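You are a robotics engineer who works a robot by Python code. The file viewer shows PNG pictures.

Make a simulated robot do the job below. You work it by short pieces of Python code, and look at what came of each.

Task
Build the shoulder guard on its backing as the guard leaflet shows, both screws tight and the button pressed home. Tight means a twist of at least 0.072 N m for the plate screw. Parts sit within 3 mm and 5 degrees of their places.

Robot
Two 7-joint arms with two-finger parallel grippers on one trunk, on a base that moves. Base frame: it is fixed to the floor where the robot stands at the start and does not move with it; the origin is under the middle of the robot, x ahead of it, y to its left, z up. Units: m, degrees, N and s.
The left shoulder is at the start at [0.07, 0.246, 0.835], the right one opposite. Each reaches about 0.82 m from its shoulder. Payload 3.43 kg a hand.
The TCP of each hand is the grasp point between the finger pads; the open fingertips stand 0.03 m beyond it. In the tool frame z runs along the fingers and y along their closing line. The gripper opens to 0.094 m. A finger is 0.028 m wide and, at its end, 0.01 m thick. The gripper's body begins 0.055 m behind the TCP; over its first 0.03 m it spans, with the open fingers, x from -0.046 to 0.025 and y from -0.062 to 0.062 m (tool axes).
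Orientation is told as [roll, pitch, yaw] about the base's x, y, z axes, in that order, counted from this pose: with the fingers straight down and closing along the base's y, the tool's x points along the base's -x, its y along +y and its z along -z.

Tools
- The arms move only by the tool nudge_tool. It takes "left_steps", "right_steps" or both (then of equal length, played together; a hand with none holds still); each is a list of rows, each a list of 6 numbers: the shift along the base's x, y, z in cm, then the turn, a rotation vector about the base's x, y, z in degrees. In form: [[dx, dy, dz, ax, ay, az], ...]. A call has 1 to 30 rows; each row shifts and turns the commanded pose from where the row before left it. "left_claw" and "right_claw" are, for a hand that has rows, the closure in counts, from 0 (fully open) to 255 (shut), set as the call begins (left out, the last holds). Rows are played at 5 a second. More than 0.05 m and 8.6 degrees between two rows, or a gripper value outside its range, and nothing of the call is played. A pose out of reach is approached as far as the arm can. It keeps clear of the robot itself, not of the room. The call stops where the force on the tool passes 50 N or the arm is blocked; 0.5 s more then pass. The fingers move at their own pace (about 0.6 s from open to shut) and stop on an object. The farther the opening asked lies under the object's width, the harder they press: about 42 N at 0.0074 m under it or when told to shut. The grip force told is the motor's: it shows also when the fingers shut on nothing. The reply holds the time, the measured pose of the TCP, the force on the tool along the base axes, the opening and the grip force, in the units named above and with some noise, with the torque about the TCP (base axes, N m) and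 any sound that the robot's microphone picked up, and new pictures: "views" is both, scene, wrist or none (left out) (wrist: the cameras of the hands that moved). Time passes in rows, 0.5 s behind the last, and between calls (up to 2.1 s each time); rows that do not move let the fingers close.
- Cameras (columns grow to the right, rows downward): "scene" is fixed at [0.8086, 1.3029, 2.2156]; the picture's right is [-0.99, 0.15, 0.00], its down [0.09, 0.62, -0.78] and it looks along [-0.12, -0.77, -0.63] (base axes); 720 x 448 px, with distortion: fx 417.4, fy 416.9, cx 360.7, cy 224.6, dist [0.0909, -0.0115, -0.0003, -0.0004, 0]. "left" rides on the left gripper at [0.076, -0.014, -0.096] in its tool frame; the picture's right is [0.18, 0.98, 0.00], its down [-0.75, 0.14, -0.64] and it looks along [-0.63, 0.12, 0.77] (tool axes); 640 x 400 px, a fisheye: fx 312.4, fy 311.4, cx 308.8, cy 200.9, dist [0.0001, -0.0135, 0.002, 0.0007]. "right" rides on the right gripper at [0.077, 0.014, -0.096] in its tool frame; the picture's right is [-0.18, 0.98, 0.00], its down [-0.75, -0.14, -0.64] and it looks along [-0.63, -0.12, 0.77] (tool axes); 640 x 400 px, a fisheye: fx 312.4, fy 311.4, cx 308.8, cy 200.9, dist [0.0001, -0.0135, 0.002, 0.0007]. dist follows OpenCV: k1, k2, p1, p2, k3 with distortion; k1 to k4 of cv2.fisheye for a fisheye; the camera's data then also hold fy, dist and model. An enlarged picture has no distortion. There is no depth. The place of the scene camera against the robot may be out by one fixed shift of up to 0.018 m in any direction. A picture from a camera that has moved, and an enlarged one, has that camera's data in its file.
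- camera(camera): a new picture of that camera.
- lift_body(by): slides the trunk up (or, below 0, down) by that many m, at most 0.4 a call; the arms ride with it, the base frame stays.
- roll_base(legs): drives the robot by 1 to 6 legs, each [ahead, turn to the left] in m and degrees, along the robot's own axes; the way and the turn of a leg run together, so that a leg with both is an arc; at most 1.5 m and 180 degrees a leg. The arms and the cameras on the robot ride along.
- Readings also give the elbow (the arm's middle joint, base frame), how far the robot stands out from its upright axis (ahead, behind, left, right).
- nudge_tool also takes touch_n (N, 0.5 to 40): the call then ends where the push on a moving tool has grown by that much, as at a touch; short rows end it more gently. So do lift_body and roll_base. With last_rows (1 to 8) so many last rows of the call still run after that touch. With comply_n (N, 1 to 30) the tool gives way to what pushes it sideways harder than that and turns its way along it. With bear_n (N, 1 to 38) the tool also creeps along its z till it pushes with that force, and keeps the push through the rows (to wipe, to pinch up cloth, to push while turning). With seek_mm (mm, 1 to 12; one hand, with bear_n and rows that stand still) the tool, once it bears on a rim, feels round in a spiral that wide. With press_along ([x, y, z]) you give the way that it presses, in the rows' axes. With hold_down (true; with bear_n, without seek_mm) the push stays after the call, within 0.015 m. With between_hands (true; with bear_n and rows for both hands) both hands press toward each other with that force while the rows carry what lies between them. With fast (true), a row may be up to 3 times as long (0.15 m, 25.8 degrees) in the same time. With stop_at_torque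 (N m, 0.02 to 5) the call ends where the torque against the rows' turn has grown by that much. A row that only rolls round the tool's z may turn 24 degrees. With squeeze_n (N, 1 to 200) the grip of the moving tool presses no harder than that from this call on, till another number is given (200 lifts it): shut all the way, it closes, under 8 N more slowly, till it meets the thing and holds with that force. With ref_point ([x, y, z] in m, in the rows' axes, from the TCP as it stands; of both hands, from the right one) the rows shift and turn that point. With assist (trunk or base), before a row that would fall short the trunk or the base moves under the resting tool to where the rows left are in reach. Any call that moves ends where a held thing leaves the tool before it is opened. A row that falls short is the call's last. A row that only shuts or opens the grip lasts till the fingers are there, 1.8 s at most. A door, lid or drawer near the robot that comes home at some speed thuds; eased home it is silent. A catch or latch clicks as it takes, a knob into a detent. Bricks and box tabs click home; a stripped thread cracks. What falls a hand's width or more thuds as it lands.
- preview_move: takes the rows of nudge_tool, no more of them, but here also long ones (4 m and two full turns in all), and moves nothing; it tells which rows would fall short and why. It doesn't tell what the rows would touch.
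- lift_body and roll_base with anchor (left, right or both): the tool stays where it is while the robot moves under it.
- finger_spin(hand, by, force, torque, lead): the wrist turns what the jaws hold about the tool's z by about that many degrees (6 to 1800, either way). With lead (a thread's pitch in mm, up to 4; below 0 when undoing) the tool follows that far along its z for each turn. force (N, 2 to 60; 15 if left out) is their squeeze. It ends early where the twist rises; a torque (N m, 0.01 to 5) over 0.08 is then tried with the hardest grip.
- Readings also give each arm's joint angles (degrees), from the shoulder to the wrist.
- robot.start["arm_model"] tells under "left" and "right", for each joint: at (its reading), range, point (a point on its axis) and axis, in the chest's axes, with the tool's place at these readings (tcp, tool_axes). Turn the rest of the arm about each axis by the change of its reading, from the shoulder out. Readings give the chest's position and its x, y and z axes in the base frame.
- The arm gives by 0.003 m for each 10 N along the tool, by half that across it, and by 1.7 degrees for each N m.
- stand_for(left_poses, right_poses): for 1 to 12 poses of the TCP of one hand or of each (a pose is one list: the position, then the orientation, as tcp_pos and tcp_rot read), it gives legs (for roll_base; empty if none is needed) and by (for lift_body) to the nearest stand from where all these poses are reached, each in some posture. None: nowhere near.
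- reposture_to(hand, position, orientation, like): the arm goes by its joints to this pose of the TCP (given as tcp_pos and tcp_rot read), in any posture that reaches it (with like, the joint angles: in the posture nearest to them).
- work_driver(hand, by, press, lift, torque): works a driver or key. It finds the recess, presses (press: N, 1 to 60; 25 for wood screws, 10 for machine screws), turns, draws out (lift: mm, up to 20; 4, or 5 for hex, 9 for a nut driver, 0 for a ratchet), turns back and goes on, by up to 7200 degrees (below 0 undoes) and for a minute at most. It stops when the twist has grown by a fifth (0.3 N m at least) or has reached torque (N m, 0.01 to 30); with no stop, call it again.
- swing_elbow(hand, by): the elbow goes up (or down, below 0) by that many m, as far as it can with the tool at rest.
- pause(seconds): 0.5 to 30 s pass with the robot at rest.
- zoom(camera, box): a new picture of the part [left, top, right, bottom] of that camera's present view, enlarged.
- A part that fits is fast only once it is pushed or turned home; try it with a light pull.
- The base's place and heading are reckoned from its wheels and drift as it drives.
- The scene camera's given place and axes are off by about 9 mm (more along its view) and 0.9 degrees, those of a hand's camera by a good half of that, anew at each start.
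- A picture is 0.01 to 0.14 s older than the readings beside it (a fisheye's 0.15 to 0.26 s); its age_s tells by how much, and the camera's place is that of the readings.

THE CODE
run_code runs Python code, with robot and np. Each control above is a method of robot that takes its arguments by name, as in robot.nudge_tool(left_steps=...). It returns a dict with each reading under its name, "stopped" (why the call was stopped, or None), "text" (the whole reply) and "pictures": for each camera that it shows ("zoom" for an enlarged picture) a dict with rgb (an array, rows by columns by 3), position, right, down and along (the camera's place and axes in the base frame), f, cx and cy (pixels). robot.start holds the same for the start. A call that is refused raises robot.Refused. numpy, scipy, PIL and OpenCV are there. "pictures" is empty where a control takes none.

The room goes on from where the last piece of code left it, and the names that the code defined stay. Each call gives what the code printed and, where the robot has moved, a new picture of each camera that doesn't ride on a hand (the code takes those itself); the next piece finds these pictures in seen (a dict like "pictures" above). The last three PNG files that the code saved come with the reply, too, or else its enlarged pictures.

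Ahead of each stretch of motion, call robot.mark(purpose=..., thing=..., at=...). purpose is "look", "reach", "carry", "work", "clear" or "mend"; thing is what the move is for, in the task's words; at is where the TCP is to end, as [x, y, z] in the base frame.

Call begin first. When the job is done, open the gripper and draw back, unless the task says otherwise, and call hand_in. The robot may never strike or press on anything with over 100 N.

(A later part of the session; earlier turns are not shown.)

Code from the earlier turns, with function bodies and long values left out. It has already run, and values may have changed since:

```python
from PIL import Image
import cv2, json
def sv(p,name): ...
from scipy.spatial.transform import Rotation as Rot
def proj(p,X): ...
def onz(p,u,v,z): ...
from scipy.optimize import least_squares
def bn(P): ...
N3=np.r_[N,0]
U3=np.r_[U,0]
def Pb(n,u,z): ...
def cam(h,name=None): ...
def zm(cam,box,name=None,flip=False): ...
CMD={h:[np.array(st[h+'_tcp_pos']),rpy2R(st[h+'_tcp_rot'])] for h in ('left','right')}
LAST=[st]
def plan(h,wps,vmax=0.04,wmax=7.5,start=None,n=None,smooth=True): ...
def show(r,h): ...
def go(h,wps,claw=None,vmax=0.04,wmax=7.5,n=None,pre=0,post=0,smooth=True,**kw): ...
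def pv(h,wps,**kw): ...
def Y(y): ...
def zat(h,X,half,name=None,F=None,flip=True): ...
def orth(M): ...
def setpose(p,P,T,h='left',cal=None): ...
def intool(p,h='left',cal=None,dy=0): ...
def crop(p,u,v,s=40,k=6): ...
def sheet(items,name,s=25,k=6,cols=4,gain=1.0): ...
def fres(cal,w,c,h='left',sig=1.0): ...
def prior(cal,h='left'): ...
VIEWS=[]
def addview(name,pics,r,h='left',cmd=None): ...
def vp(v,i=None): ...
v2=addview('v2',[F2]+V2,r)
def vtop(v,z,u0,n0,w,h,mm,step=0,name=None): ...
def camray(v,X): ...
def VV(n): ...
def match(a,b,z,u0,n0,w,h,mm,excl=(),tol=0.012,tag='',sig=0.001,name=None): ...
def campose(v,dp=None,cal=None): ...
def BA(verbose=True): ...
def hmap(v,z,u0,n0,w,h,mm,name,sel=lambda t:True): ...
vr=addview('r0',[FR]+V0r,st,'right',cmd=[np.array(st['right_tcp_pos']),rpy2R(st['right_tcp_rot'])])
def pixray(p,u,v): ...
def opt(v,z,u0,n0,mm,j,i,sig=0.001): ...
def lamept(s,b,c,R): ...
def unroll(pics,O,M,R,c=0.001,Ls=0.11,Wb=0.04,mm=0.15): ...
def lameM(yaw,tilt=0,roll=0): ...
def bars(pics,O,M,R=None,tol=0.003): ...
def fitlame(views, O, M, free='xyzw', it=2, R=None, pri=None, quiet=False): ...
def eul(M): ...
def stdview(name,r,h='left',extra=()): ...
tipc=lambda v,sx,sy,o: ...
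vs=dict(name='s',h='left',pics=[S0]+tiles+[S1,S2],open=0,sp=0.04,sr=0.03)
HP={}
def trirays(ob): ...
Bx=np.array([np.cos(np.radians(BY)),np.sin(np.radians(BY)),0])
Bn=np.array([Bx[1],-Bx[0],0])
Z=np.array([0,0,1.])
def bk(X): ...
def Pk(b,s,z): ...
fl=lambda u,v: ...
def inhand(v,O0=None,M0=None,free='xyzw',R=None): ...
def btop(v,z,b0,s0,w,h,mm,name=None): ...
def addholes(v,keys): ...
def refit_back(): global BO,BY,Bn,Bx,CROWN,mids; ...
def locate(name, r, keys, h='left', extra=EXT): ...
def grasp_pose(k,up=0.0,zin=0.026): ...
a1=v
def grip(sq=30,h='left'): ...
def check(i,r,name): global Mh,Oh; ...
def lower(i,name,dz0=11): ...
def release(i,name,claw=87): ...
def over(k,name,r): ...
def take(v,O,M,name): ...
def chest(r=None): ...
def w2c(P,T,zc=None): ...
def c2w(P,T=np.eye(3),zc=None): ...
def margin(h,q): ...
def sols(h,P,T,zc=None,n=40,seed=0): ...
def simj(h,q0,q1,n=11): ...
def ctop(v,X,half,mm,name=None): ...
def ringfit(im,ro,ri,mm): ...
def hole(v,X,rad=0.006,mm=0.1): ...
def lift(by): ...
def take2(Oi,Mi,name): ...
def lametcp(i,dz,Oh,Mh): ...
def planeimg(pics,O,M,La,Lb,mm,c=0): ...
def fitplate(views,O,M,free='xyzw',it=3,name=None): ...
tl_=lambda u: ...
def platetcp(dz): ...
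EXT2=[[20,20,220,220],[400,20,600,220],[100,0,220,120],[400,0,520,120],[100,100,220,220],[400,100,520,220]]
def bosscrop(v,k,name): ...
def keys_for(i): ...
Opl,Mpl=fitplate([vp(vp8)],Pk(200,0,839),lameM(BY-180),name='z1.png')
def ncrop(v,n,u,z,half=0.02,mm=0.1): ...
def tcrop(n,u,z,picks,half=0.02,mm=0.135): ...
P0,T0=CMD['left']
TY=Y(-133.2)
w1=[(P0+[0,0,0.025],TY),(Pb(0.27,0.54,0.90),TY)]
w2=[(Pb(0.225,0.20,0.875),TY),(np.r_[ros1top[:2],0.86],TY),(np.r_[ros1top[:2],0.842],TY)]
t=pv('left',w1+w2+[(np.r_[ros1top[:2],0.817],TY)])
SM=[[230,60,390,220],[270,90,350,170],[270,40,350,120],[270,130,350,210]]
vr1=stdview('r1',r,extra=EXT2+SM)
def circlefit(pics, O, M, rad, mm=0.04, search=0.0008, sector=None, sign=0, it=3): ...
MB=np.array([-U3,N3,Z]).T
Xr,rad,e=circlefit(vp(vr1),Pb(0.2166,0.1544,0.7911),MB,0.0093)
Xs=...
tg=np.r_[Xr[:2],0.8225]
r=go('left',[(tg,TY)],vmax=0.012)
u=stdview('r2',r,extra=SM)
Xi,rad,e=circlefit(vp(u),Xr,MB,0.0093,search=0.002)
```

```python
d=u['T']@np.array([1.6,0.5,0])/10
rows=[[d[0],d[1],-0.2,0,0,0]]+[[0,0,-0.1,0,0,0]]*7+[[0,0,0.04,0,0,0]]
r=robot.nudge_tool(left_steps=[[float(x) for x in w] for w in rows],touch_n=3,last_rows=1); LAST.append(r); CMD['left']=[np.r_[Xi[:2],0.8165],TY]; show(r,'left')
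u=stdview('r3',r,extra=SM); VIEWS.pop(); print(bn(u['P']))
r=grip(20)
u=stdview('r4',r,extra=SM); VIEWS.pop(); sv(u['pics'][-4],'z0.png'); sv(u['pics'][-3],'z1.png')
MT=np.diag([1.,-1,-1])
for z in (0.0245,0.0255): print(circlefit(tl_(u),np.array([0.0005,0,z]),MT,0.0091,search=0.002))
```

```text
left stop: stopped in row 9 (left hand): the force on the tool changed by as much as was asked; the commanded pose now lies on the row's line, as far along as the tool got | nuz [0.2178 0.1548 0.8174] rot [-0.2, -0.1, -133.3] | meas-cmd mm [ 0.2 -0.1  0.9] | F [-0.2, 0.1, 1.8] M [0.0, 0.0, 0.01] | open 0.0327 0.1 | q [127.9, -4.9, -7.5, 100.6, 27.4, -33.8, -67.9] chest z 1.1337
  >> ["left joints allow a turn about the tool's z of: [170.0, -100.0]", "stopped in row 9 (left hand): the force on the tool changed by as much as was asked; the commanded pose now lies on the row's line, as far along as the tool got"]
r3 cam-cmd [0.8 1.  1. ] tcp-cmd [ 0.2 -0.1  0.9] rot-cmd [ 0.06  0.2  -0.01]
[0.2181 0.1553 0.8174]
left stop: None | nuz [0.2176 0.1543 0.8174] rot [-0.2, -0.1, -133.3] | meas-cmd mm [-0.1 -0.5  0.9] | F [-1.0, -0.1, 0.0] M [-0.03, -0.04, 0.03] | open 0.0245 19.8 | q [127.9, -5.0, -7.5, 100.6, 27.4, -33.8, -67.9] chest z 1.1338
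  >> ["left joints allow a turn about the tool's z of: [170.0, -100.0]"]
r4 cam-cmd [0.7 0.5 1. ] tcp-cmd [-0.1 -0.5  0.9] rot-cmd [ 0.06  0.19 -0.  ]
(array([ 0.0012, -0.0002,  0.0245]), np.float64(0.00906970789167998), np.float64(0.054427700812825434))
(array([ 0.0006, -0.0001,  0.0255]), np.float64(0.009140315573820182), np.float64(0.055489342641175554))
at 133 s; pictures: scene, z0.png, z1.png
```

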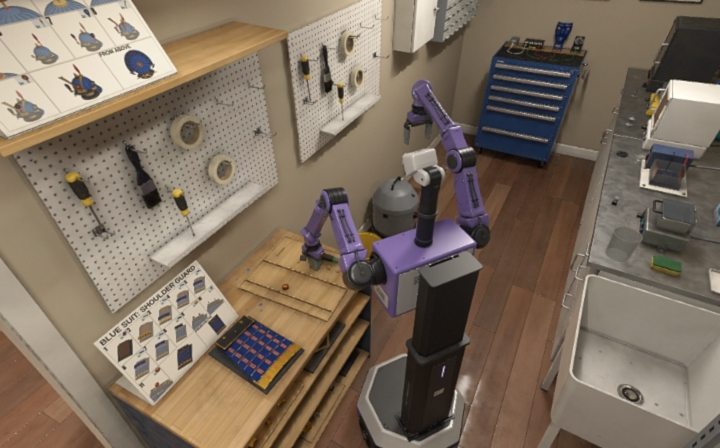

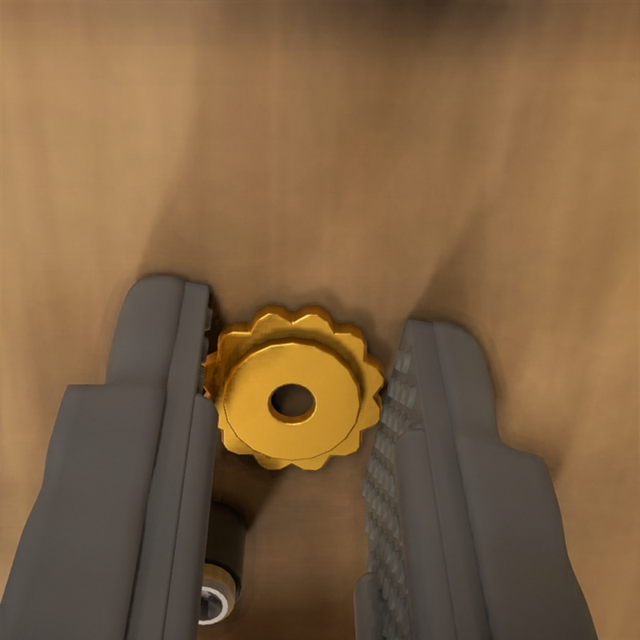

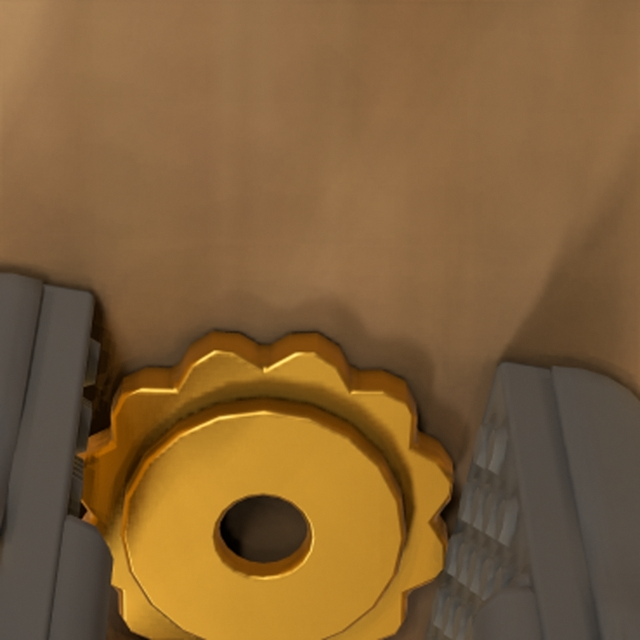

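```python
Or,rad,e=circlefit(tl_(u),np.array([0.0007,0,0.0253]),MT,0.0091,search=0.001)
BOSS={k:HP[k,6]['X'].copy() for k in 'LR'}
def pedges(v):
    im,a,b=planeimg(vp(v),Opl,Mpl,0.08,0.032,0.1,c=-0.00055); f=cv2.GaussianBlur(im.astype(np.float32),(0,0),1.2); g=(f[...,0]-f[...,2])/(f[...,0]+15); ob=[]
    def edge(pr,co,x0,sg):
        k=np.where(np.abs(co-x0)<0.0024)[0]; k=k[np.argsort(co[k]*sg)]; p=pr[k]; d=np.gradient(p); j=d.argmax()
        if j<6 or j>len(k)-7 or p[j+5]<0.45 or p[j-5]>0.25: return None
        w=d[j-2:j+3].clip(0); return (co[k][j-2:j+3]*w).sum()/w.sum()
    for j in range(0,len(a),30):
        if abs(a[j])<0.07:
            for b0 in (0.02585,-0.02585):
                x=edge(g[:,j],b,b0,np.sign(b0))
                if x is not None: ob.append((camray(v,Opl+Mpl@[a[j],x,-0.00055])[0],1,b0))
    for i in range(0,len(b),25):
        if abs(b[i])<0.023:
            for a0 in (0.0729,-0.0729):
                x=edge(g[i],a,a0,np.sign(a0))
                if x is not None: ob.append((camray(v,Opl+Mpl@[x,b[i],-0.00055])[0],0,a0))
    return ob
def locate2(name,r,keys,extra=None):
    v=stdview(name,r,'left',extra or EXT2+SM); VIEWS.pop()
    for it in range(2):
        ob=[]
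        for k in keys:
            o=hole(v,BOSS[k])
            if o: ob.append((camray(v,o[0])[0],BOSS[k]))
        ed=pedges(v)
        def f(x):
            o,R=campose(v,x); rr=[]
            for d,X in ob: rr+=list(np.cross(X-o,R@d)/0.00005)
            cl=Mpl.T@(o-Opl)
            for d,k,val in ed: dl=Mpl.T@R@d; X=cl-dl*(cl[2]+0.00055)/dl[2]; rr.append((X[k]-val)/0.00015)
            return np.r_[rr,x[:3]/0.001,x[3:]/0.002]
        s=least_squares(f,np.zeros(6),x_scale=0.001,loss='soft_l1'); v['P']=v['Pm']+s.x[:3]; v['T']=Rot.from_rotvec(s.x[3:]).as_matrix()@v['Tm']
    print(len(ob),'bosses',len(ed),'edges',sum(e[1]==0 for e in ed),'ends; corr',(s.x*1000).round(2),'sd',(np.sqrt(np.diag(np.linalg.inv(s.jac.T@s.jac)))*1000).round(2)[:3],'rms',np.sqrt(np.mean(s.fun[:-6]**2)).round(2),'actual-cmd (bk)',(bk(v['P'])-bk(v['cmd'][0])).round(2))
    CMD['left']=[v['P'].copy(),v['T'].copy()]; return v
ZS=837.2
def rostcp(k,dz): X=BOSS[k].copy(); X[2]=(ZS+4.9+dz)/1000; return X-TY@Or,TY
P0,T0=CMD['left']; P,T=rostcp('R',8)
w=[(P0+[0,0,0.03],TY),(Pb(0.235,0.24,0.88),TY),(Pb(0.28,0.52,0.903),TY),(P+[0,0,0.022],T),(P,T)]
t=pv('left',w); print(t); assert 'every row' in t
robot.mark(purpose='carry',thing='first rosette onto the right boss',at=list(rostcp('R',0)[0]))
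r=go('left',w,vmax=0.035,post=1)
def roscheck(k,r,name,keys):
    global Or
    v=locate2(name,r,keys); Or,rad,e=circlefit(tl_(v),Or,MT,0.0091,search=0.001)
    X=v['P']+v['T']@Or; print('in hand',Or*1000,round(rad*1000,2),'| off boss',(bk(X)-bk(BOSS[k]))[:2].round(2),'underside over plate',(bk(X)[2]-4.9-ZS).round(2)); return v,X
v,X=roscheck('R',r,'r5',['L']); sv(v['pics'][0],'left.png'); sv(v['pics'][-4],'z0.png')
```

```text
every row is in reach
left stop: None | nuz [0.2893 0.5739 0.8784] rot [0.0, -0.1, -133.3] | meas-cmd mm [-0.1 -3.2  3. ] | F [0.4, 1.1, -0.4] M [-0.02, 0.0, -0.02] | open 0.0245 20.3 | q [153.2, 39.6, -50.2, 94.8, 10.2, -45.0, -106.8] chest z 1.1335
  >> ["left joints allow a turn about the tool's z of: [80.0, -310.0]"]
r5 cam-cmd [-0.9 -3.   2. ] tcp-cmd [-0.1 -3.2  3. ] rot-cmd [-0.08  0.07 -0.04]
1 bosses 71 edges 9 ends; corr [ 0.09 -0.35  0.62 -0.85 -0.25  0.28] sd [0.1  0.12 0.1 ] rms 0.83 actual-cmd (bk) [ 0.15 -3.34  3.1 ]
in hand [ 0.6882 -0.0729 25.3   ] 9.13 | off boss [ 0.18 -3.39] underside over plate 11.09
at 137 s; pictures: scene, left.png, z0.png
```

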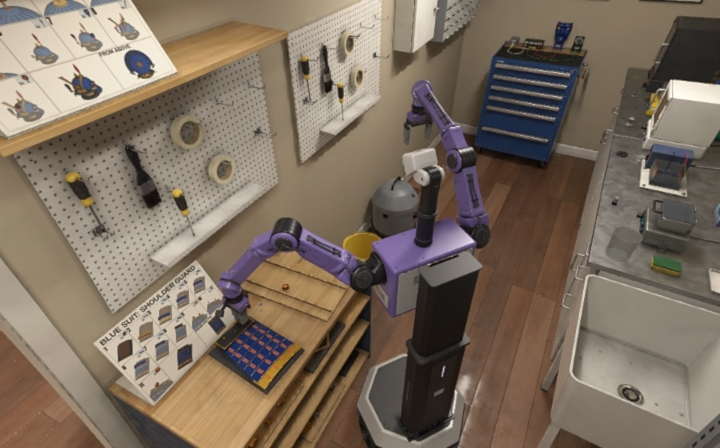

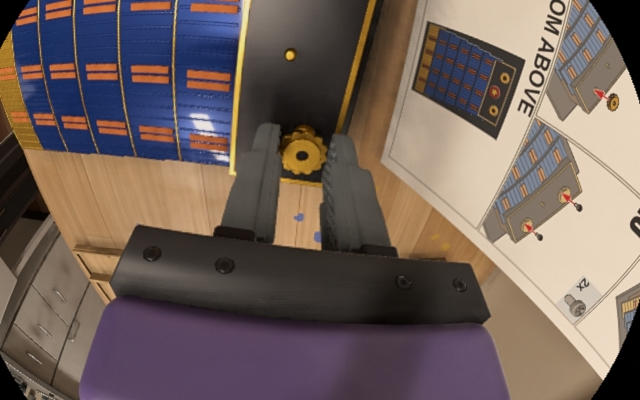

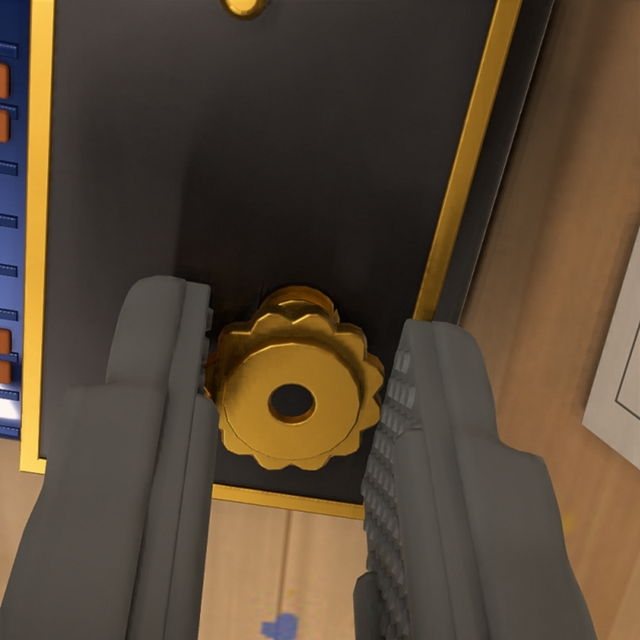

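```python
r=go('left',[rostcp('R',4.6)],n=3,smooth=False,post=1)
v,X=roscheck('R',r,'r6',['L']); sv(v['pics'][-4],'z0.png')
```

```text
left stop: None | nuz [0.2888 0.5791 0.8706] rot [0.0, -0.1, -133.3] | meas-cmd mm [-0.6  2.  -1.4] | F [0.1, -0.7, 0.0] M [0.0, 0.06, 0.01] | open 0.0245 20.7 | q [152.5, 40.9, -50.0, 93.7, 9.8, -44.6, -107.2] chest z 1.1335
  >> ["left joints allow a turn about the tool's z of: [80.0, -310.0]"]
r6 cam-cmd [-0.4  1.2 -1.7] tcp-cmd [-0.6  2.  -1.4] rot-cmd [-0.06  0.09 -0.09]
1 bosses 69 edges 9 ends; corr [ 0.13 -1.43  0.53 -1.02 -0.55  1.21] sd [0.09 0.11 0.1 ] rms 0.8 actual-cmd (bk) [ 0.42  0.61 -1.  ]
in hand [ 0.6798 -0.0619 25.3   ] 9.12 | off boss [0.45 0.55] underside over plate 3.6
at 138 s; pictures: scene, z0.png
```

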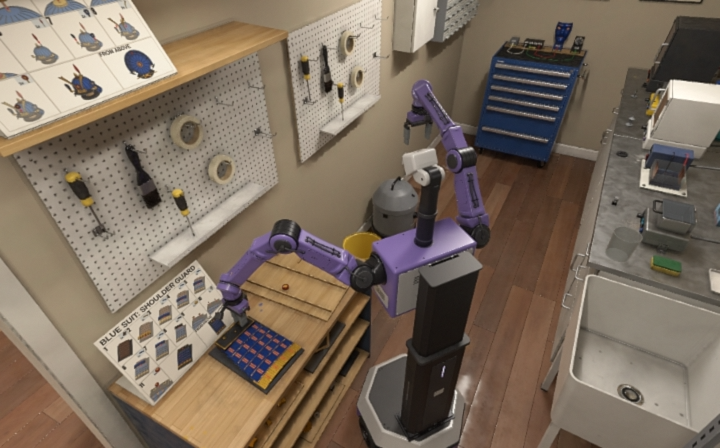

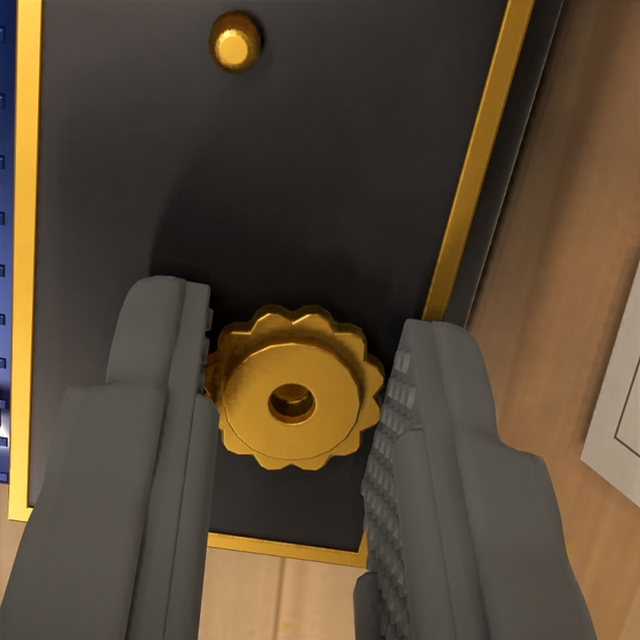

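```python
def setdown(k,dz0,dz1,n=5,touch=3.5,bias=np.zeros(3)):
    P1,T1=rostcp(k,dz0); P,T=rostcp(k,dz1); P1=P1+bias; P=P+bias
    rows=plan('left',[(P1,T1)],n=1,smooth=False)+plan('left',[(P,T)],n=n,smooth=False,start=(P1,T1))
    r=robot.nudge_tool(left_steps=rows,touch_n=touch); LAST.append(r); CMD['left']=[P,T]; show(r,'left'); return r
r=setdown('R',3.4,-1.8,bias=-Bn*0.0001-Bx*0.0001)
v,X=roscheck('R',r,'r7',['L']); sv(v['pics'][-4],'z0.png')
```

```text
left stop: stopped in row 4 (left hand): the force on the tool changed by as much as was asked; the commanded pose now lies on the row's line, as far along as the tool got | nuz [0.2887 0.5793 0.8702] rot [0.0, -0.1, -133.3] | meas-cmd mm [-0.6  2.3  4.6] | F [0.2, -1.0, 0.9] M [0.01, 0.01, 0.02] | open 0.0244 19.7 | q [152.5, 41.0, -50.0, 93.7, 9.8, -44.6, -107.2] chest z 1.1334
  >> ["left joints allow a turn about the tool's z of: [80.0, -310.0]", "stopped in row 4 (left hand): the force on the tool changed by as much as was asked; the commanded pose now lies on the row's line, as far along as the tool got"]
r7 cam-cmd [-0.3  1.5  4.3] tcp-cmd [-0.6  2.3  4.6] rot-cmd [-0.05  0.1  -0.08]
1 bosses 69 edges 9 ends; corr [ 0.55 -0.65 -0.79 -0.94 -0.45  0.94] sd [0.09 0.11 0.1 ] rms 0.77 actual-cmd (bk) [0.19 1.74 3.68]
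in hand [ 0.7424 -0.341  25.3   ] 9.5 | off boss [-0.18  1.64] underside over plate 1.88
at 139 s; pictures: scene, z0.png
```

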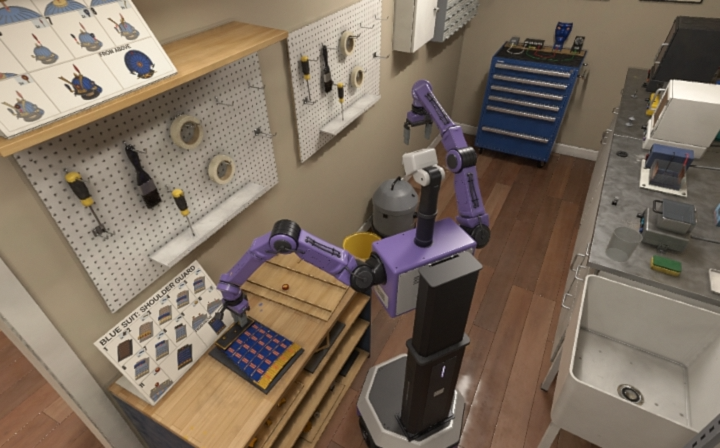

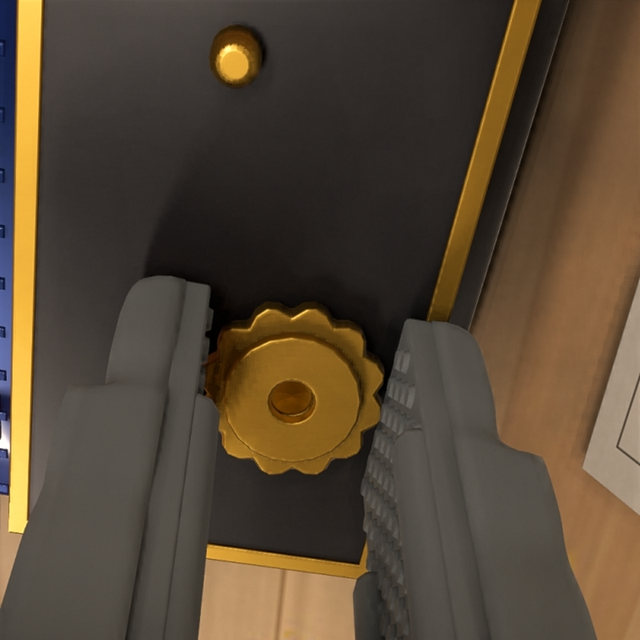

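```python
Or=np.array([0.00068,-0.00006,0.0253])
P0,T0=CMD['left']
r=go('left',[(P0-Bx*0.0017+Bn*0.0001+[0,0,0.0004],T0)],n=1,smooth=False,post=4)
v=locate2('r8',r,['L']); X=v['P']+v['T']@Or; print('off boss',(bk(X)-bk(BOSS['R']))[:2].round(2),'underside over plate',(bk(X)[2]-4.9-ZS).round(2)); sv(v['pics'][-4],'z0.png')
```

```text
left stop: None | nuz [0.2901 0.5767 0.8715] rot [0.0, 0.0, -133.3] | meas-cmd mm [ 0.5 -0.3  1.8] | F [-0.8, 1.8, 1.9] M [0.07, 0.04, -0.01] | open 0.0244 20.5 | q [152.2, 40.9, -49.7, 93.6, 9.8, -44.6, -107.0] chest z 1.1335
  >> ["left joints allow a turn about the tool's z of: [80.0, -310.0]"]
r8 cam-cmd [-0.3  0.7 -0.2] tcp-cmd [ 0.5 -0.3  1.8] rot-cmd [ 0.12 -0.03 -0.11]
1 bosses 67 edges 8 ends; corr [ 0.68 -0.35 -0.99 -1.08 -0.45  1.89] sd [0.09 0.11 0.11] rms 0.83 actual-cmd (bk) [ 0.82  0.42 -0.2 ]
off boss [1.03 0.34] underside over plate 2.08
at 140 s; pictures: scene, z0.png
```

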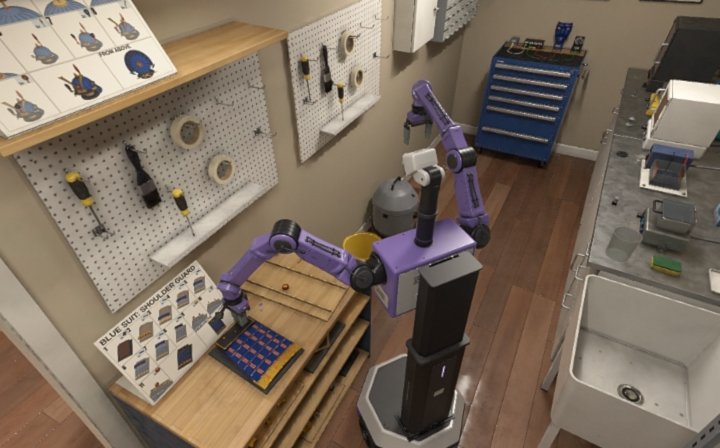

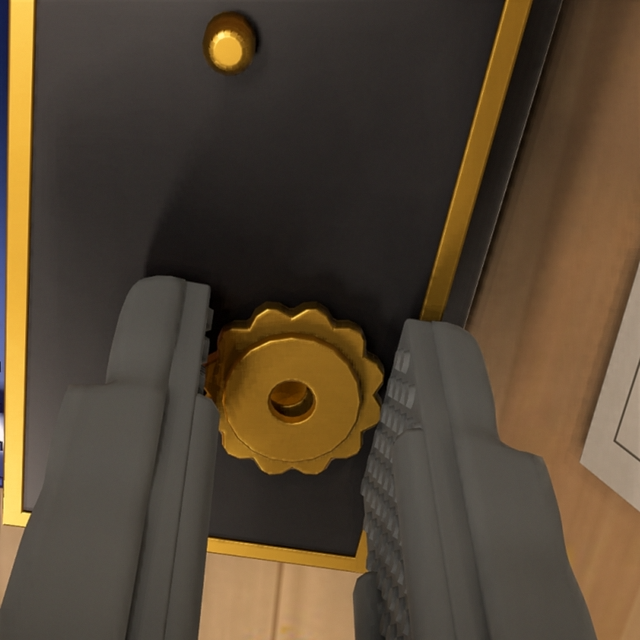

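```python
d=(-Bn*0.95-Bx*0.3)/10
rows=[[d[0],d[1],0,0,0,0],[0.]*6,[0.]*6]+[[0,0,-0.08,0,0,0]]*5
r=robot.nudge_tool(left_steps=[[float(x) for x in w] for w in rows],touch_n=5); LAST.append(r); CMD['left']=list(rostcp('R',0)); show(r,'left')
v=locate2('r9',r,['L']); X=v['P']+v['T']@Or; print('off boss',(bk(X)-bk(BOSS['R']))[:2].round(2),'underside over plate',(bk(X)[2]-4.9-ZS).round(2)); sv(v['pics'][-4],'z0.png')
```

```text
left stop: None | nuz [0.289  0.5766 0.8686] rot [0.1, 0.0, -133.3] | meas-cmd mm [-0.4 -0.5  1.2] | F [0.6, -2.0, 3.5] M [-0.01, -0.01, 0.01] | open 0.0244 19.5 | q [152.2, 41.1, -49.6, 93.9, 9.6, -44.0, -107.2] chest z 1.1336
  >> ["left joints allow a turn about the tool's z of: [80.0, -310.0]"]
r9 cam-cmd [-1.  -0.4  1.9] tcp-cmd [-0.4 -0.5  1.2] rot-cmd [-0.09 -0.06 -0.04]
1 bosses 69 edges 10 ends; corr [ 0.62 -0.36 -1.62 -0.35 -1.22  1.33] sd [0.14 0.13 0.13] rms 0.85 actual-cmd (bk) [ 0.03 -0.37 -0.06]
off boss [ 0.1  -0.37] underside over plate -0.06
at 142 s; pictures: scene, z0.png
```

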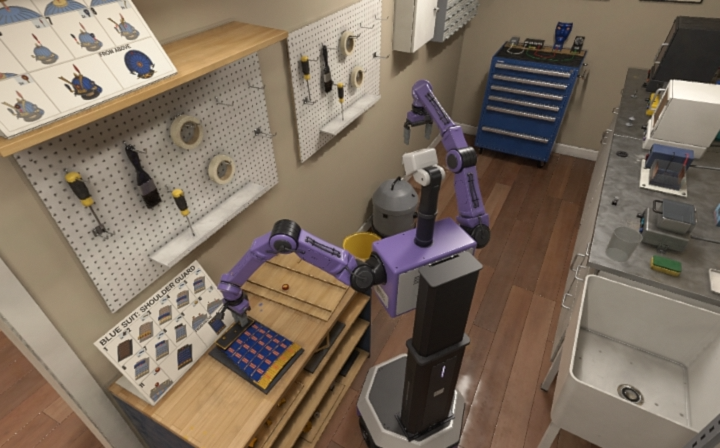

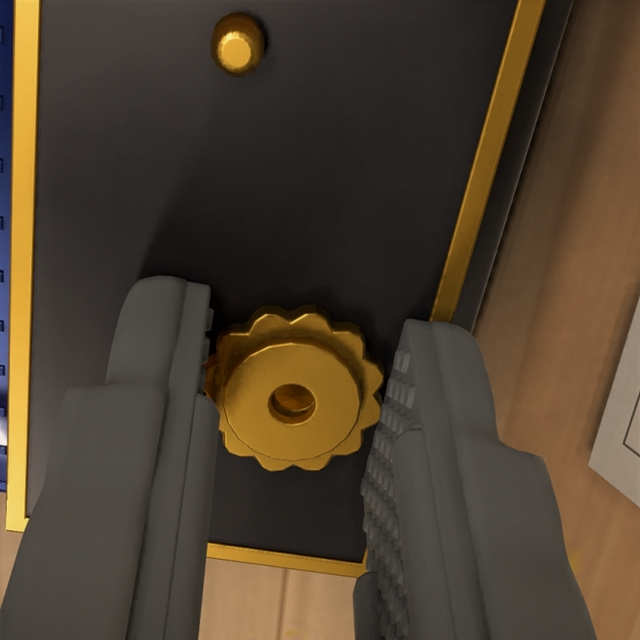

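```python
robot.mark(purpose='clear',thing='first rosette',at=list(CMD['left'][0]))
r=robot.nudge_tool(left_steps=[[0,0,0.08,0,0,0],[0.]*6,[0.]*6],left_claw=168); LAST.append(r); show(r,'left')
v=locate2('r10',r,['L']); MK=np.array([-Bx,Bn,Z]).T
XR,rad,e=circlefit(vp(v),Pk(210,-42.9,ZS+4.9),MK,0.0091,search=0.001); print('rosette',bk(XR),rad,e); sv(v['pics'][-4],'z0.png')
assert np.linalg.norm((XR-BOSS['R'])[:2])<0.001
P0,T0=CMD['left']
robot.mark(purpose='reach',thing='second rosette',at=list(np.r_[ros2top[:2],0.8232]))
w=[(P0+[0,0,0.025],TY),(Pb(0.265,0.50,0.898),TY),(Pb(0.17,0.17,0.875),TY),(np.r_[ros2top[:2],0.858],TY),(np.r_[ros2top[:2],0.838],TY)]
t=pv('left',w+[(np.r_[ros2top[:2],0.823],TY)]); print(t); assert 'every row' in t
r=go('left',w,vmax=0.036,post=3)
vr2=stdview('s1',r,extra=EXT2+SM); sv(vr2['pics'][0],'left.png')
X2,rad,e=circlefit(vp(vr2),ros2top,MB,0.0091,search=0.002); print(bn(X2),bn(ros2top),rad,e,bn(vr2['P']))
vtop(vr2,0.7979,0.17,0.235,700,800,0.16,name='z1.png');
```

```text
left stop: stopped in row 1 (left hand): the force on the tool passed its limit at 68 N (the readings are from after the stop); the commanded pose is now the measured one | nuz [0.2876 0.5775 0.8684] rot [0.0, 0.0, -133.3] | meas-cmd mm [-1.8  0.7  1.1] | F [0.2, -0.9, -0.2] M [-0.02, 0.0, 0.01] | open 0.0351 0.0 | q [152.2, 41.0, -49.7, 94.0, 9.6, -44.1, -107.1] chest z 1.1334
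  >> ["left joints allow a turn about the tool's z of: [80.0, -310.0]", 'stops so far: 1, the hardest at 68 N', 'stopped in row 1 (left hand): the force on the tool passed its limit at 68 N (the readings are from after the stop); the commanded pose is now the measured one']
r10 cam-cmd [-1.2  0.   0.9] tcp-cmd [-1.8  0.7  1.1] rot-cmd [ 0.05  0.19 -0.13]
1 bosses 71 edges 13 ends; corr [ 0.33  0.2  -1.14  1.7  -0.65 -0.52] sd [0.08 0.11 0.09] rms 1.27 actual-cmd (bk) [-1.41  0.58 -0.16]
rosette [209.4286 -43.1491 842.1   ] 0.009099447055251168 0.0386816174550806
every row is in reach
left stop: None | nuz [0.1571 0.1267 0.841 ] rot [0.1, 0.0, -133.4] | meas-cmd mm [-0.7  0.3  3. ] | F [1.2, 0.2, -0.1] M [0.03, 0.01, 0.02] | open 0.0328 0.0 | q [135.6, -11.8, -1.3, 109.7, 28.9, -31.1, -62.9] chest z 1.134
  >> ["left joints allow a turn about the tool's z of: [190.0, -30.0]", 'stops so far: 1, the hardest at 68 N']
s1 cam-cmd [-0.6  2.1  2.3] tcp-cmd [-0.7  0.3  3. ] rot-cmd [-0.06 -0.08 -0.13]
[0.1565 0.1258 0.7979] [0.1578 0.1264 0.7979] 0.009239704633952631 0.04291671880899978 [0.1571 0.1276 0.8406]
at 147 s; hardest force stop 68 N; pictures: scene, z0.png, left.png, z1.png
```

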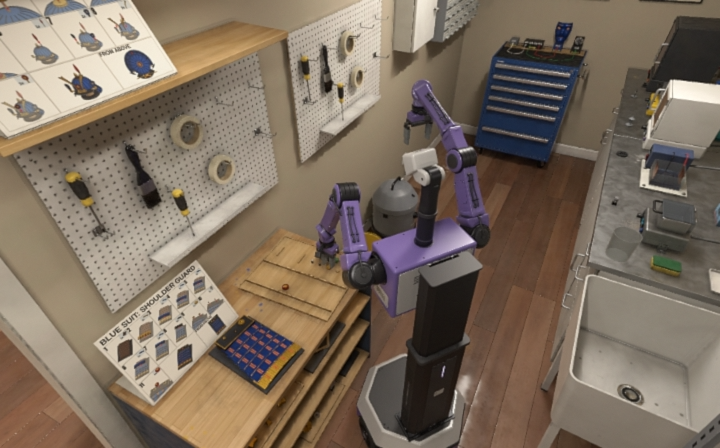

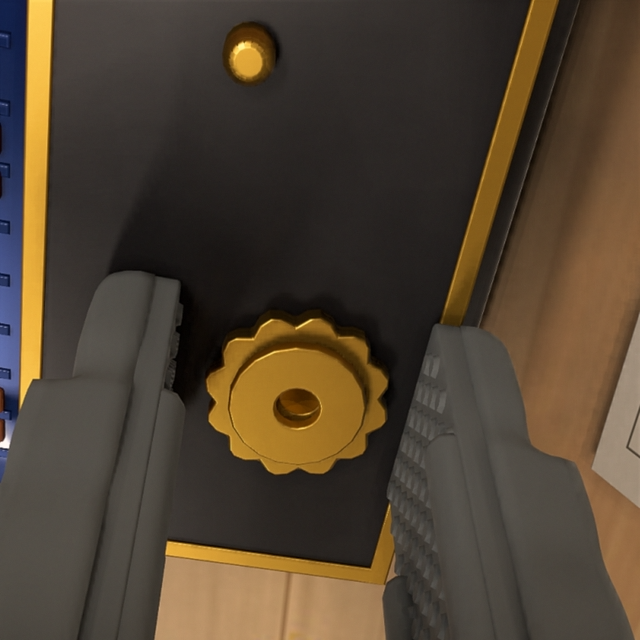

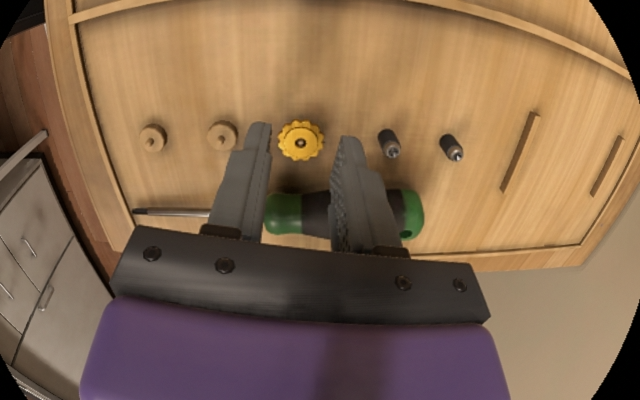

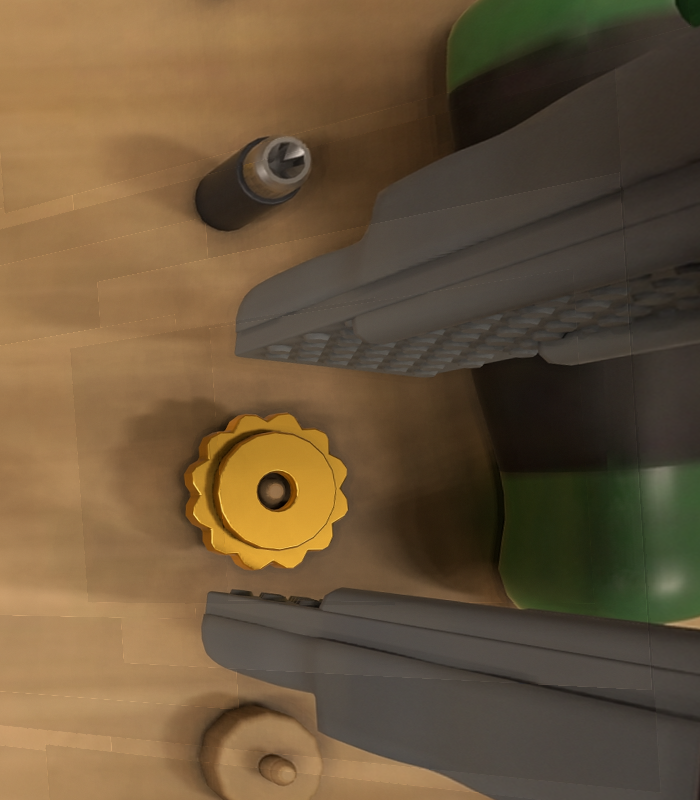

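```python
old=vs['pics'][1]
ps=zm('scene',[200,310,320,398],'z0.png')
vs2=dict(vs); vs2['pics']=[cam('scene'),ps,zm('scene',[205,305,285,365]),zm('scene',[240,335,310,395])]
a=btop(vs,789,270,150,600,700,0.5); b=btop(vs2,789,270,150,600,700,0.5)
Image.fromarray(np.hstack([a,b])).save('z1.png')
A=cv2.cvtColor(a,cv2.COLOR_RGB2GRAY).astype(np.float32);B_=cv2.cvtColor(b,cv2.COLOR_RGB2GRAY).astype(np.float32)
for nme,(j,i) in dict(tl=(90,55),bl=(90,650),br=(510,650)).items():
    c=cv2.matchTemplate(B_[i-25:i+25,j-25:j+25],A[i-15:i+15,j-15:j+15],cv2.TM_CCOEFF_NORMED); print(nme,np.array(np.unravel_index(c.argmax(),c.shape))-10,c.max())
```

```text
tl [0 0] 0.98282534
bl [1 0] 0.9791426
br [0 0] 0.99129844
at 147 s; pictures: z0.png, z1.png
```

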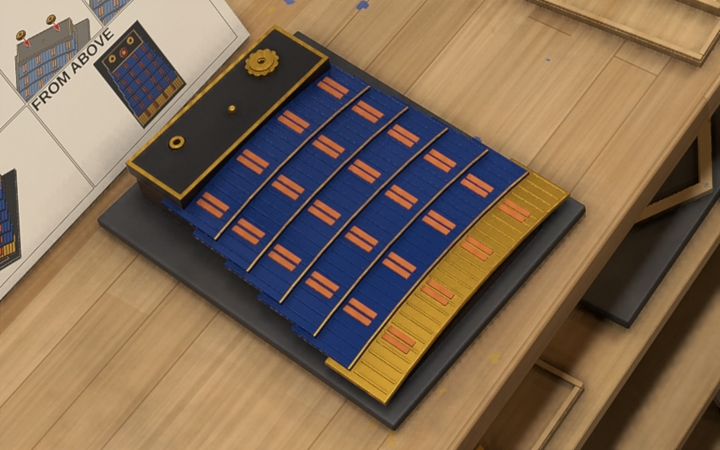

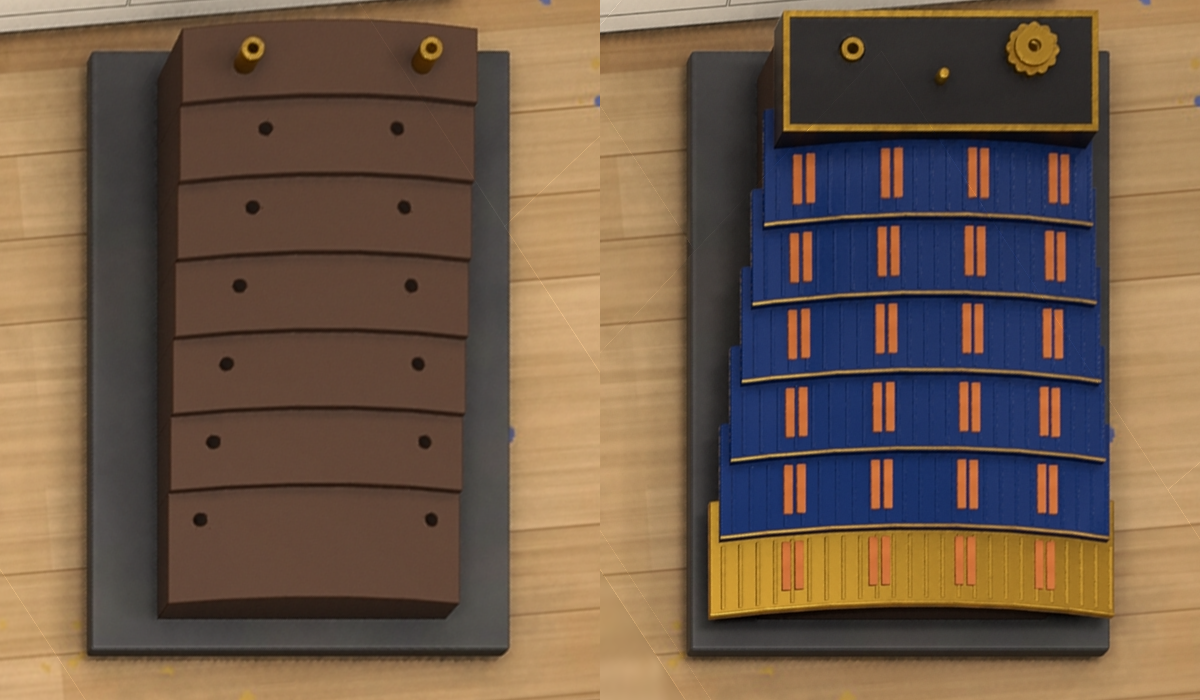

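```python
def resect(v,pts):
    ob=[]
    for X,rad,sign,sr in pts:
        Y_,rr,e=circlefit(vp(v),X,MB,rad,search=sr,sign=sign); ob.append((camray(v,Y_)[0],X)); print((bn(Y_)-bn(X))*1000,round(rr*1000,2),round(e,3))
    def f(x):
        o,R=campose(v,x); rr=[]
        for d,X in ob: rr+=list(np.cross(X-o,R@d)/0.00015)
        return np.r_[rr,x[:3]/0.001,x[3:]/0.002]
    s=least_squares(f,np.zeros(6),x_scale=0.001); v['P']=v['Pm']+s.x[:3]; v['T']=Rot.from_rotvec(s.x[3:]).as_matrix()@v['Tm']
    print('corr',(s.x*1000).round(2),'sd',(np.sqrt(np.diag(np.linalg.inv(s.jac.T@s.jac)))*1000).round(2)[:3],'res',s.fun.round(1))
vr2['pics']+=[zat('left',s1top,0.015),zat('left',s2top,0.015)]
vr2['P']=vr2['Pm']+(ros2top-X2)
resect(vr2,[(ros2top,0.0091,0,0.001),(s1top,0.0036,-1,0.0007),(s2top,0.0036,-1,0.0007)])
print(bn(vr2['P']))
Image.fromarray(np.hstack([ncrop(vr2,*bn(X),half=0.012,mm=0.06) for X in (ros2top,s2top,s1top)])).save('z0.png')
```

```text
[0.0065 0.0043 0.    ] 9.24 0.035
[0.2122 0.3978 0.    ] 3.6 0.082
[0.0097 0.3937 0.    ] 3.64 0.014
corr [ 1.19 -0.53 -0.31 -0.27 -0.75 -1.45] sd [0.14 0.24 0.35] res [-0.8  0.6 -0.   0.  -0.3  0.3  0.9  0.  -0.1  1.2 -0.5 -0.3 -0.1 -0.4 -0.7]
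[0.1584 0.1279 0.8403]
at 147 s; pictures: z0.png
```

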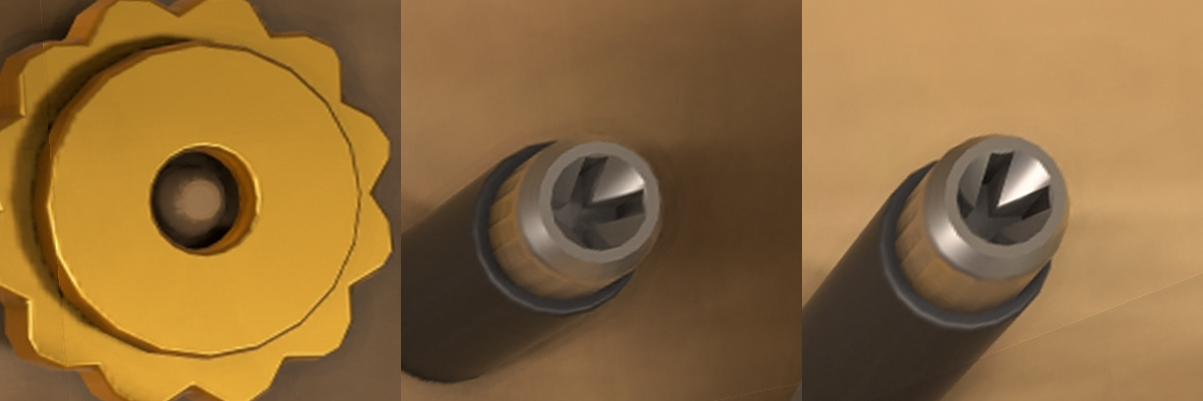

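```python
CMD['left']=[vr2['P'].copy(),vr2['T'].copy()]
r=go('left',[(ros2top+[0,0,0.0257],TY)],vmax=0.01,post=3)
u=stdview('s2',r,extra=SM); VIEWS.pop(); u['pics']+=[zat('left',s1top,0.015),zat('left',s2top,0.015)]
X2,rad,e=circlefit(vp(u),ros2top,MB,0.0091,search=0.002); u['P']=u['Pm']+(ros2top-X2)
resect(u,[(ros2top,0.0091,0,0.001),(s1top,0.0036,-1,0.0007),(s2top,0.0036,-1,0.0007)])
print('in tool',u['T'].T@(ros2top-u['P'])*1000); sv(u['pics'][-6],'z0.png')
```

```text
left stop: None | nuz [0.1581 0.1245 0.8221] rot [-0.1, 0.1, -132.8] | meas-cmd mm [ 0.3 -1.9 -1.5] | F [0.8, 0.1, 0.5] M [0.0, -0.01, -0.01] | open 0.0328 0.0 | q [132.4, -11.9, -1.3, 108.1, 28.7, -29.4, -62.8] chest z 1.134
  >> ["left joints allow a turn about the tool's z of: [190.0, -40.0]", 'stops so far: 1, the hardest at 68 N']
s2 cam-cmd [ 0.3 -2.3 -2.6] tcp-cmd [ 0.3 -1.9 -1.5] rot-cmd [0.11 0.02 0.39]
[ 0.0038 -0.0018  0.    ] 9.15 0.033
[-0.7616  0.2323  0.    ] 3.7 0.079
[-0.6036  0.5446  0.    ] 3.6 0.016
corr [ 0.71  0.25  0.95 -0.2  -0.69 -0.8 ] sd [0.12 0.24 0.32] res [-1.1  0.4  0.2 -0.4  0.1 -0.2  1.6 -0.3  0.1  0.7  0.2  0.9 -0.1 -0.3 -0.4]
in tool [ 1.3577 -0.8426 24.5919]
at 148 s; pictures: scene, z0.png
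```

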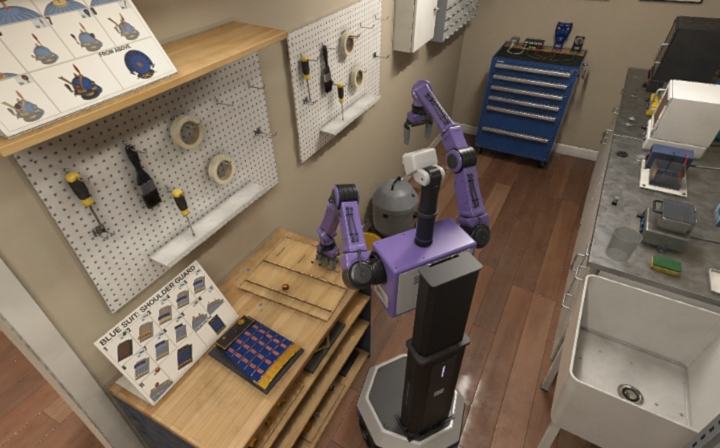

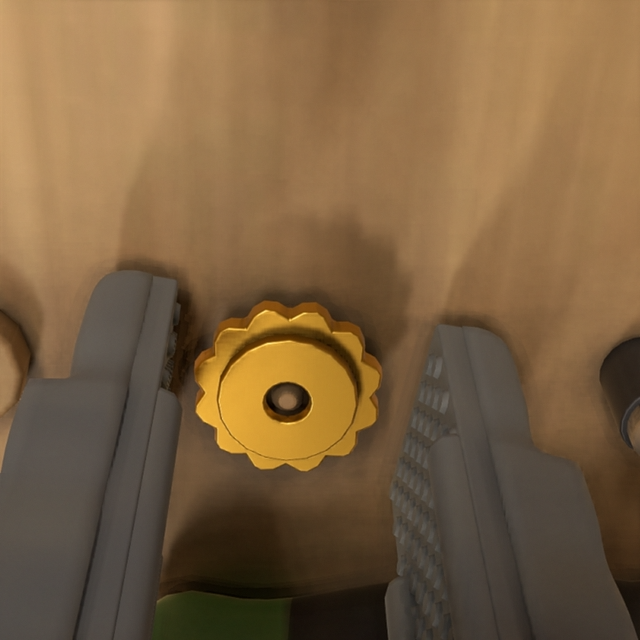

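```python
CMD['left']=[u['P'].copy(),u['T'].copy()]
r=go('left',[(u['P']+u['T']@[0.0005,-0.0006,-0.0015],u['T'])],n=1,smooth=False,post=3)
def tipfix(name,r,Xt,rad,sign,others):
    u=stdview(name,r,extra=SM); VIEWS.pop(); u['pics']+=[zat('left',o[0],0.015) for o in others]
    X2,rr,e=circlefit(vp(u),Xt,MB,rad,search=0.002,sign=sign); u['P']=u['Pm']+(Xt-X2)
    resect(u,[(Xt,rad,sign,0.0008)]+others); Oi=u['T'].T@(Xt-u['P']); print('in tool',Oi*1000); CMD['left']=[u['P'].copy(),u['T'].copy()]; return u,Oi
u,Oi=tipfix('s3',r,ros2top,0.0091,0,[(s1top,0.0036,-1,0.0007),(s2top,0.0036,-1,0.0007)])
assert 0.0250<Oi[2]<0.0267
r=grip(28)
u=stdview('s4',r,extra=SM); VIEWS.pop(); sv(u['pics'][-4],'z0.png')
Or,rad,e=circlefit(tl_(u),Oi*[1,0,1],MT,0.0091,search=0.0015); print(Or*1000,rad,e)
```

```text
left stop: None | nuz [0.158  0.1253 0.8251] rot [-0.1, 0.1, -132.7] | meas-cmd mm [ 0.1 -0.2  1.1] | F [-0.1, 0.4, 0.2] M [-0.01, -0.01, 0.0] | open 0.0328 0.0 | q [132.7, -11.9, -1.3, 108.2, 28.7, -29.6, -62.7] chest z 1.134
  >> ["left joints allow a turn about the tool's z of: [190.0, -40.0]", 'stops so far: 1, the hardest at 68 N']
s3 cam-cmd [ 1.  -1.7 -0.7] tcp-cmd [ 0.1 -0.2  1.1] rot-cmd [-0.02 -0.01  0.08]
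[0.0006 0.0014 0.    ] 9.2 0.039
[-0.3464  0.629   0.    ] 3.58 0.104
[-0.2133  0.5299  0.    ] 3.62 0.012
corr [ 0.13  0.31  0.26 -0.57 -1.26 -2.14] sd [0.12 0.24 0.32] res [-1.2  0.7  0.1  0.5 -0.2  0.3  0.7 -0.2  0.1  0.1  0.3  0.3 -0.3 -0.6 -1.1]
in tool [ 1.4088 -0.7688 26.5537]
left stop: None | nuz [0.158  0.1255 0.8253] rot [-0.1, 0.2, -132.8] | meas-cmd mm [-0.4  0.6  0.8] | F [-0.2, 0.5, 0.1] M [-0.03, 0.01, -0.01] | open 0.0245 25.0 | q [132.7, -11.8, -1.3, 108.2, 28.6, -29.6, -62.6] chest z 1.134
  >> ["left joints allow a turn about the tool's z of: [190.0, -40.0]", 'stops so far: 1, the hardest at 68 N']
s4 cam-cmd [ 0.5 -0.8 -1. ] tcp-cmd [-0.4  0.6  0.8] rot-cmd [0.08 0.03 0.07]
[ 0.4955  0.1474 26.5537] 0.009284365238076886 0.04669635366829749
at 150 s; pictures: scene, z0.png
```

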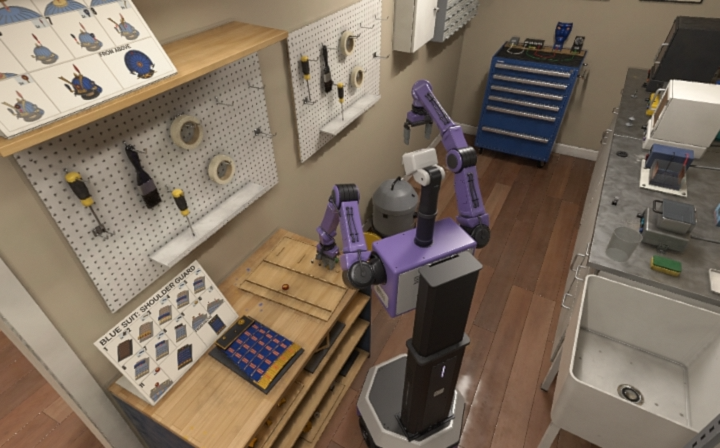

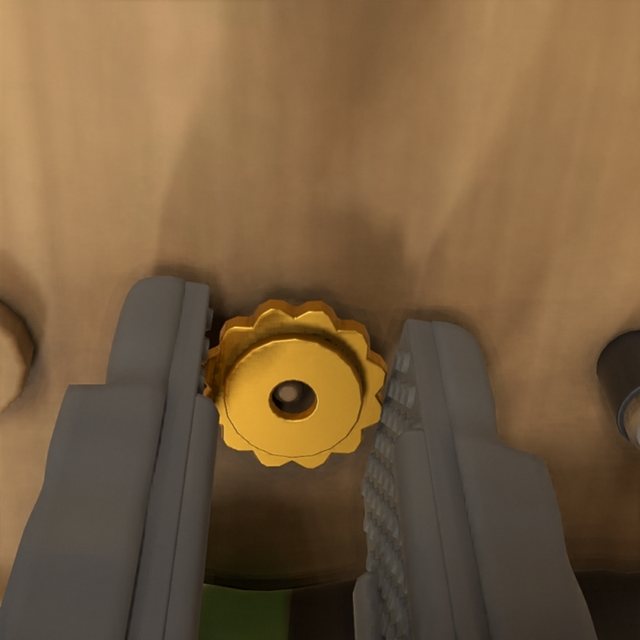

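```python
Or,rad,e=circlefit(tl_(u),np.array([0.001,0,0.0256]),MT,0.0091,search=0.001); print(Or*1000,rad)
P0,T0=CMD['left']; P,T=rostcp('L',26)
w=[(P0+[0,0,0.03],TY),(Pb(0.19,0.22,0.885),TY),(Pb(0.28,0.58,0.91),TY),(P+[0,0,0.014],T),(P,T)]
t=pv('left',w+[rostcp('L',0)]); print(t); assert 'every row' in t
robot.mark(purpose='carry',thing='second rosette onto the left boss',at=list(rostcp('L',0)[0]))
r=go('left',w,vmax=0.035,post=3)
def pedges(v):
    ob=[]; cl=Mpl.T@(campose(v)[0]-Opl)
    im,a,b=planeimg(vp(v),Opl,Mpl,0.08,0.032,0.1,c=-0.00055); f=cv2.GaussianBlur(im.astype(np.float32),(0,0),1.2); g=(f[...,0]-f[...,2])/(f[...,0]+15)
    def edge(pr,co,x0,sg):
        k=np.where(np.abs(co-x0)<0.0024)[0]; k=k[np.argsort(co[k]*sg)]; p=pr[k]; d=np.gradient(p); j=d.argmax()
        if j<6 or j>len(k)-7 or p[j+5]<0.45 or p[j-5]>0.25: return None
        w=d[j-2:j+3].clip(0); return (co[k][j-2:j+3]*w).sum()/w.sum()
    def fix(k,x0): return x0 if cl[k]*np.sign(x0)<abs(x0) else x0+(x0-cl[k])*0.00055/cl[2]
    for j in range(0,len(a),30):
        if abs(a[j])<0.07:
            for b0 in (0.02585,-0.02585):
                x=edge(g[:,j],b,b0,np.sign(b0))
                if x is not None: ob.append((camray(v,Opl+Mpl@[a[j],x,-0.00055])[0],1,fix(1,b0)))
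    for i in range(0,len(b),25):
        if abs(b[i])<0.023:
            for a0 in (0.0729,-0.0729):
                x=edge(g[i],a,a0,np.sign(a0))
                if x is not None: ob.append((camray(v,Opl+Mpl@[x,b[i],-0.00055])[0],0,fix(0,a0)))
    return ob
v=locate2('s5',r,[]); sv(v['pics'][-4],'z0.png'); bosscrop(v,'L','z1.png'); vs5=v
Or,rad,e=circlefit(tl_(v),Or,MT,0.0091,search=0.001); X=v['P']+v['T']@Or; print(Or*1000,rad,bk(X)-bk(BOSS['L']))
```

```text
[ 1.0736  0.0549 25.6   ] 0.009211809864992567
every row is in reach
left stop: None | nuz [0.2977 0.6628 0.8931] rot [-0.2, -0.2, -133.5] | meas-cmd mm [-0.9  0.8 -0.6] | F [0.2, 0.1, 0.1] M [0.01, -0.01, 0.01] | open 0.0245 24.8 | q [152.5, 46.4, -58.3, 80.4, 19.1, -55.6, -116.2] chest z 1.1342
  >> ["left joints allow a turn about the tool's z of: [70.0, -310.0]", 'stops so far: 1, the hardest at 68 N']
s5 cam-cmd [ 0.3  1.2 -0.3] tcp-cmd [-0.9  0.8 -0.6] rot-cmd [-0.04  0.22 -0.19]
0 bosses 70 edges 18 ends; corr [-0.44  0.39 -2.21 -0.55 -0.21  6.05] sd [0.11 0.11 0.18] rms 1.88 actual-cmd (bk) [-0.98  0.95 -2.67]
[ 1.0678  0.0779 25.6   ] 0.009215012394395688 [-1.0101  0.856  25.8141]
at 155 s; pictures: scene, z0.png, z1.png
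```

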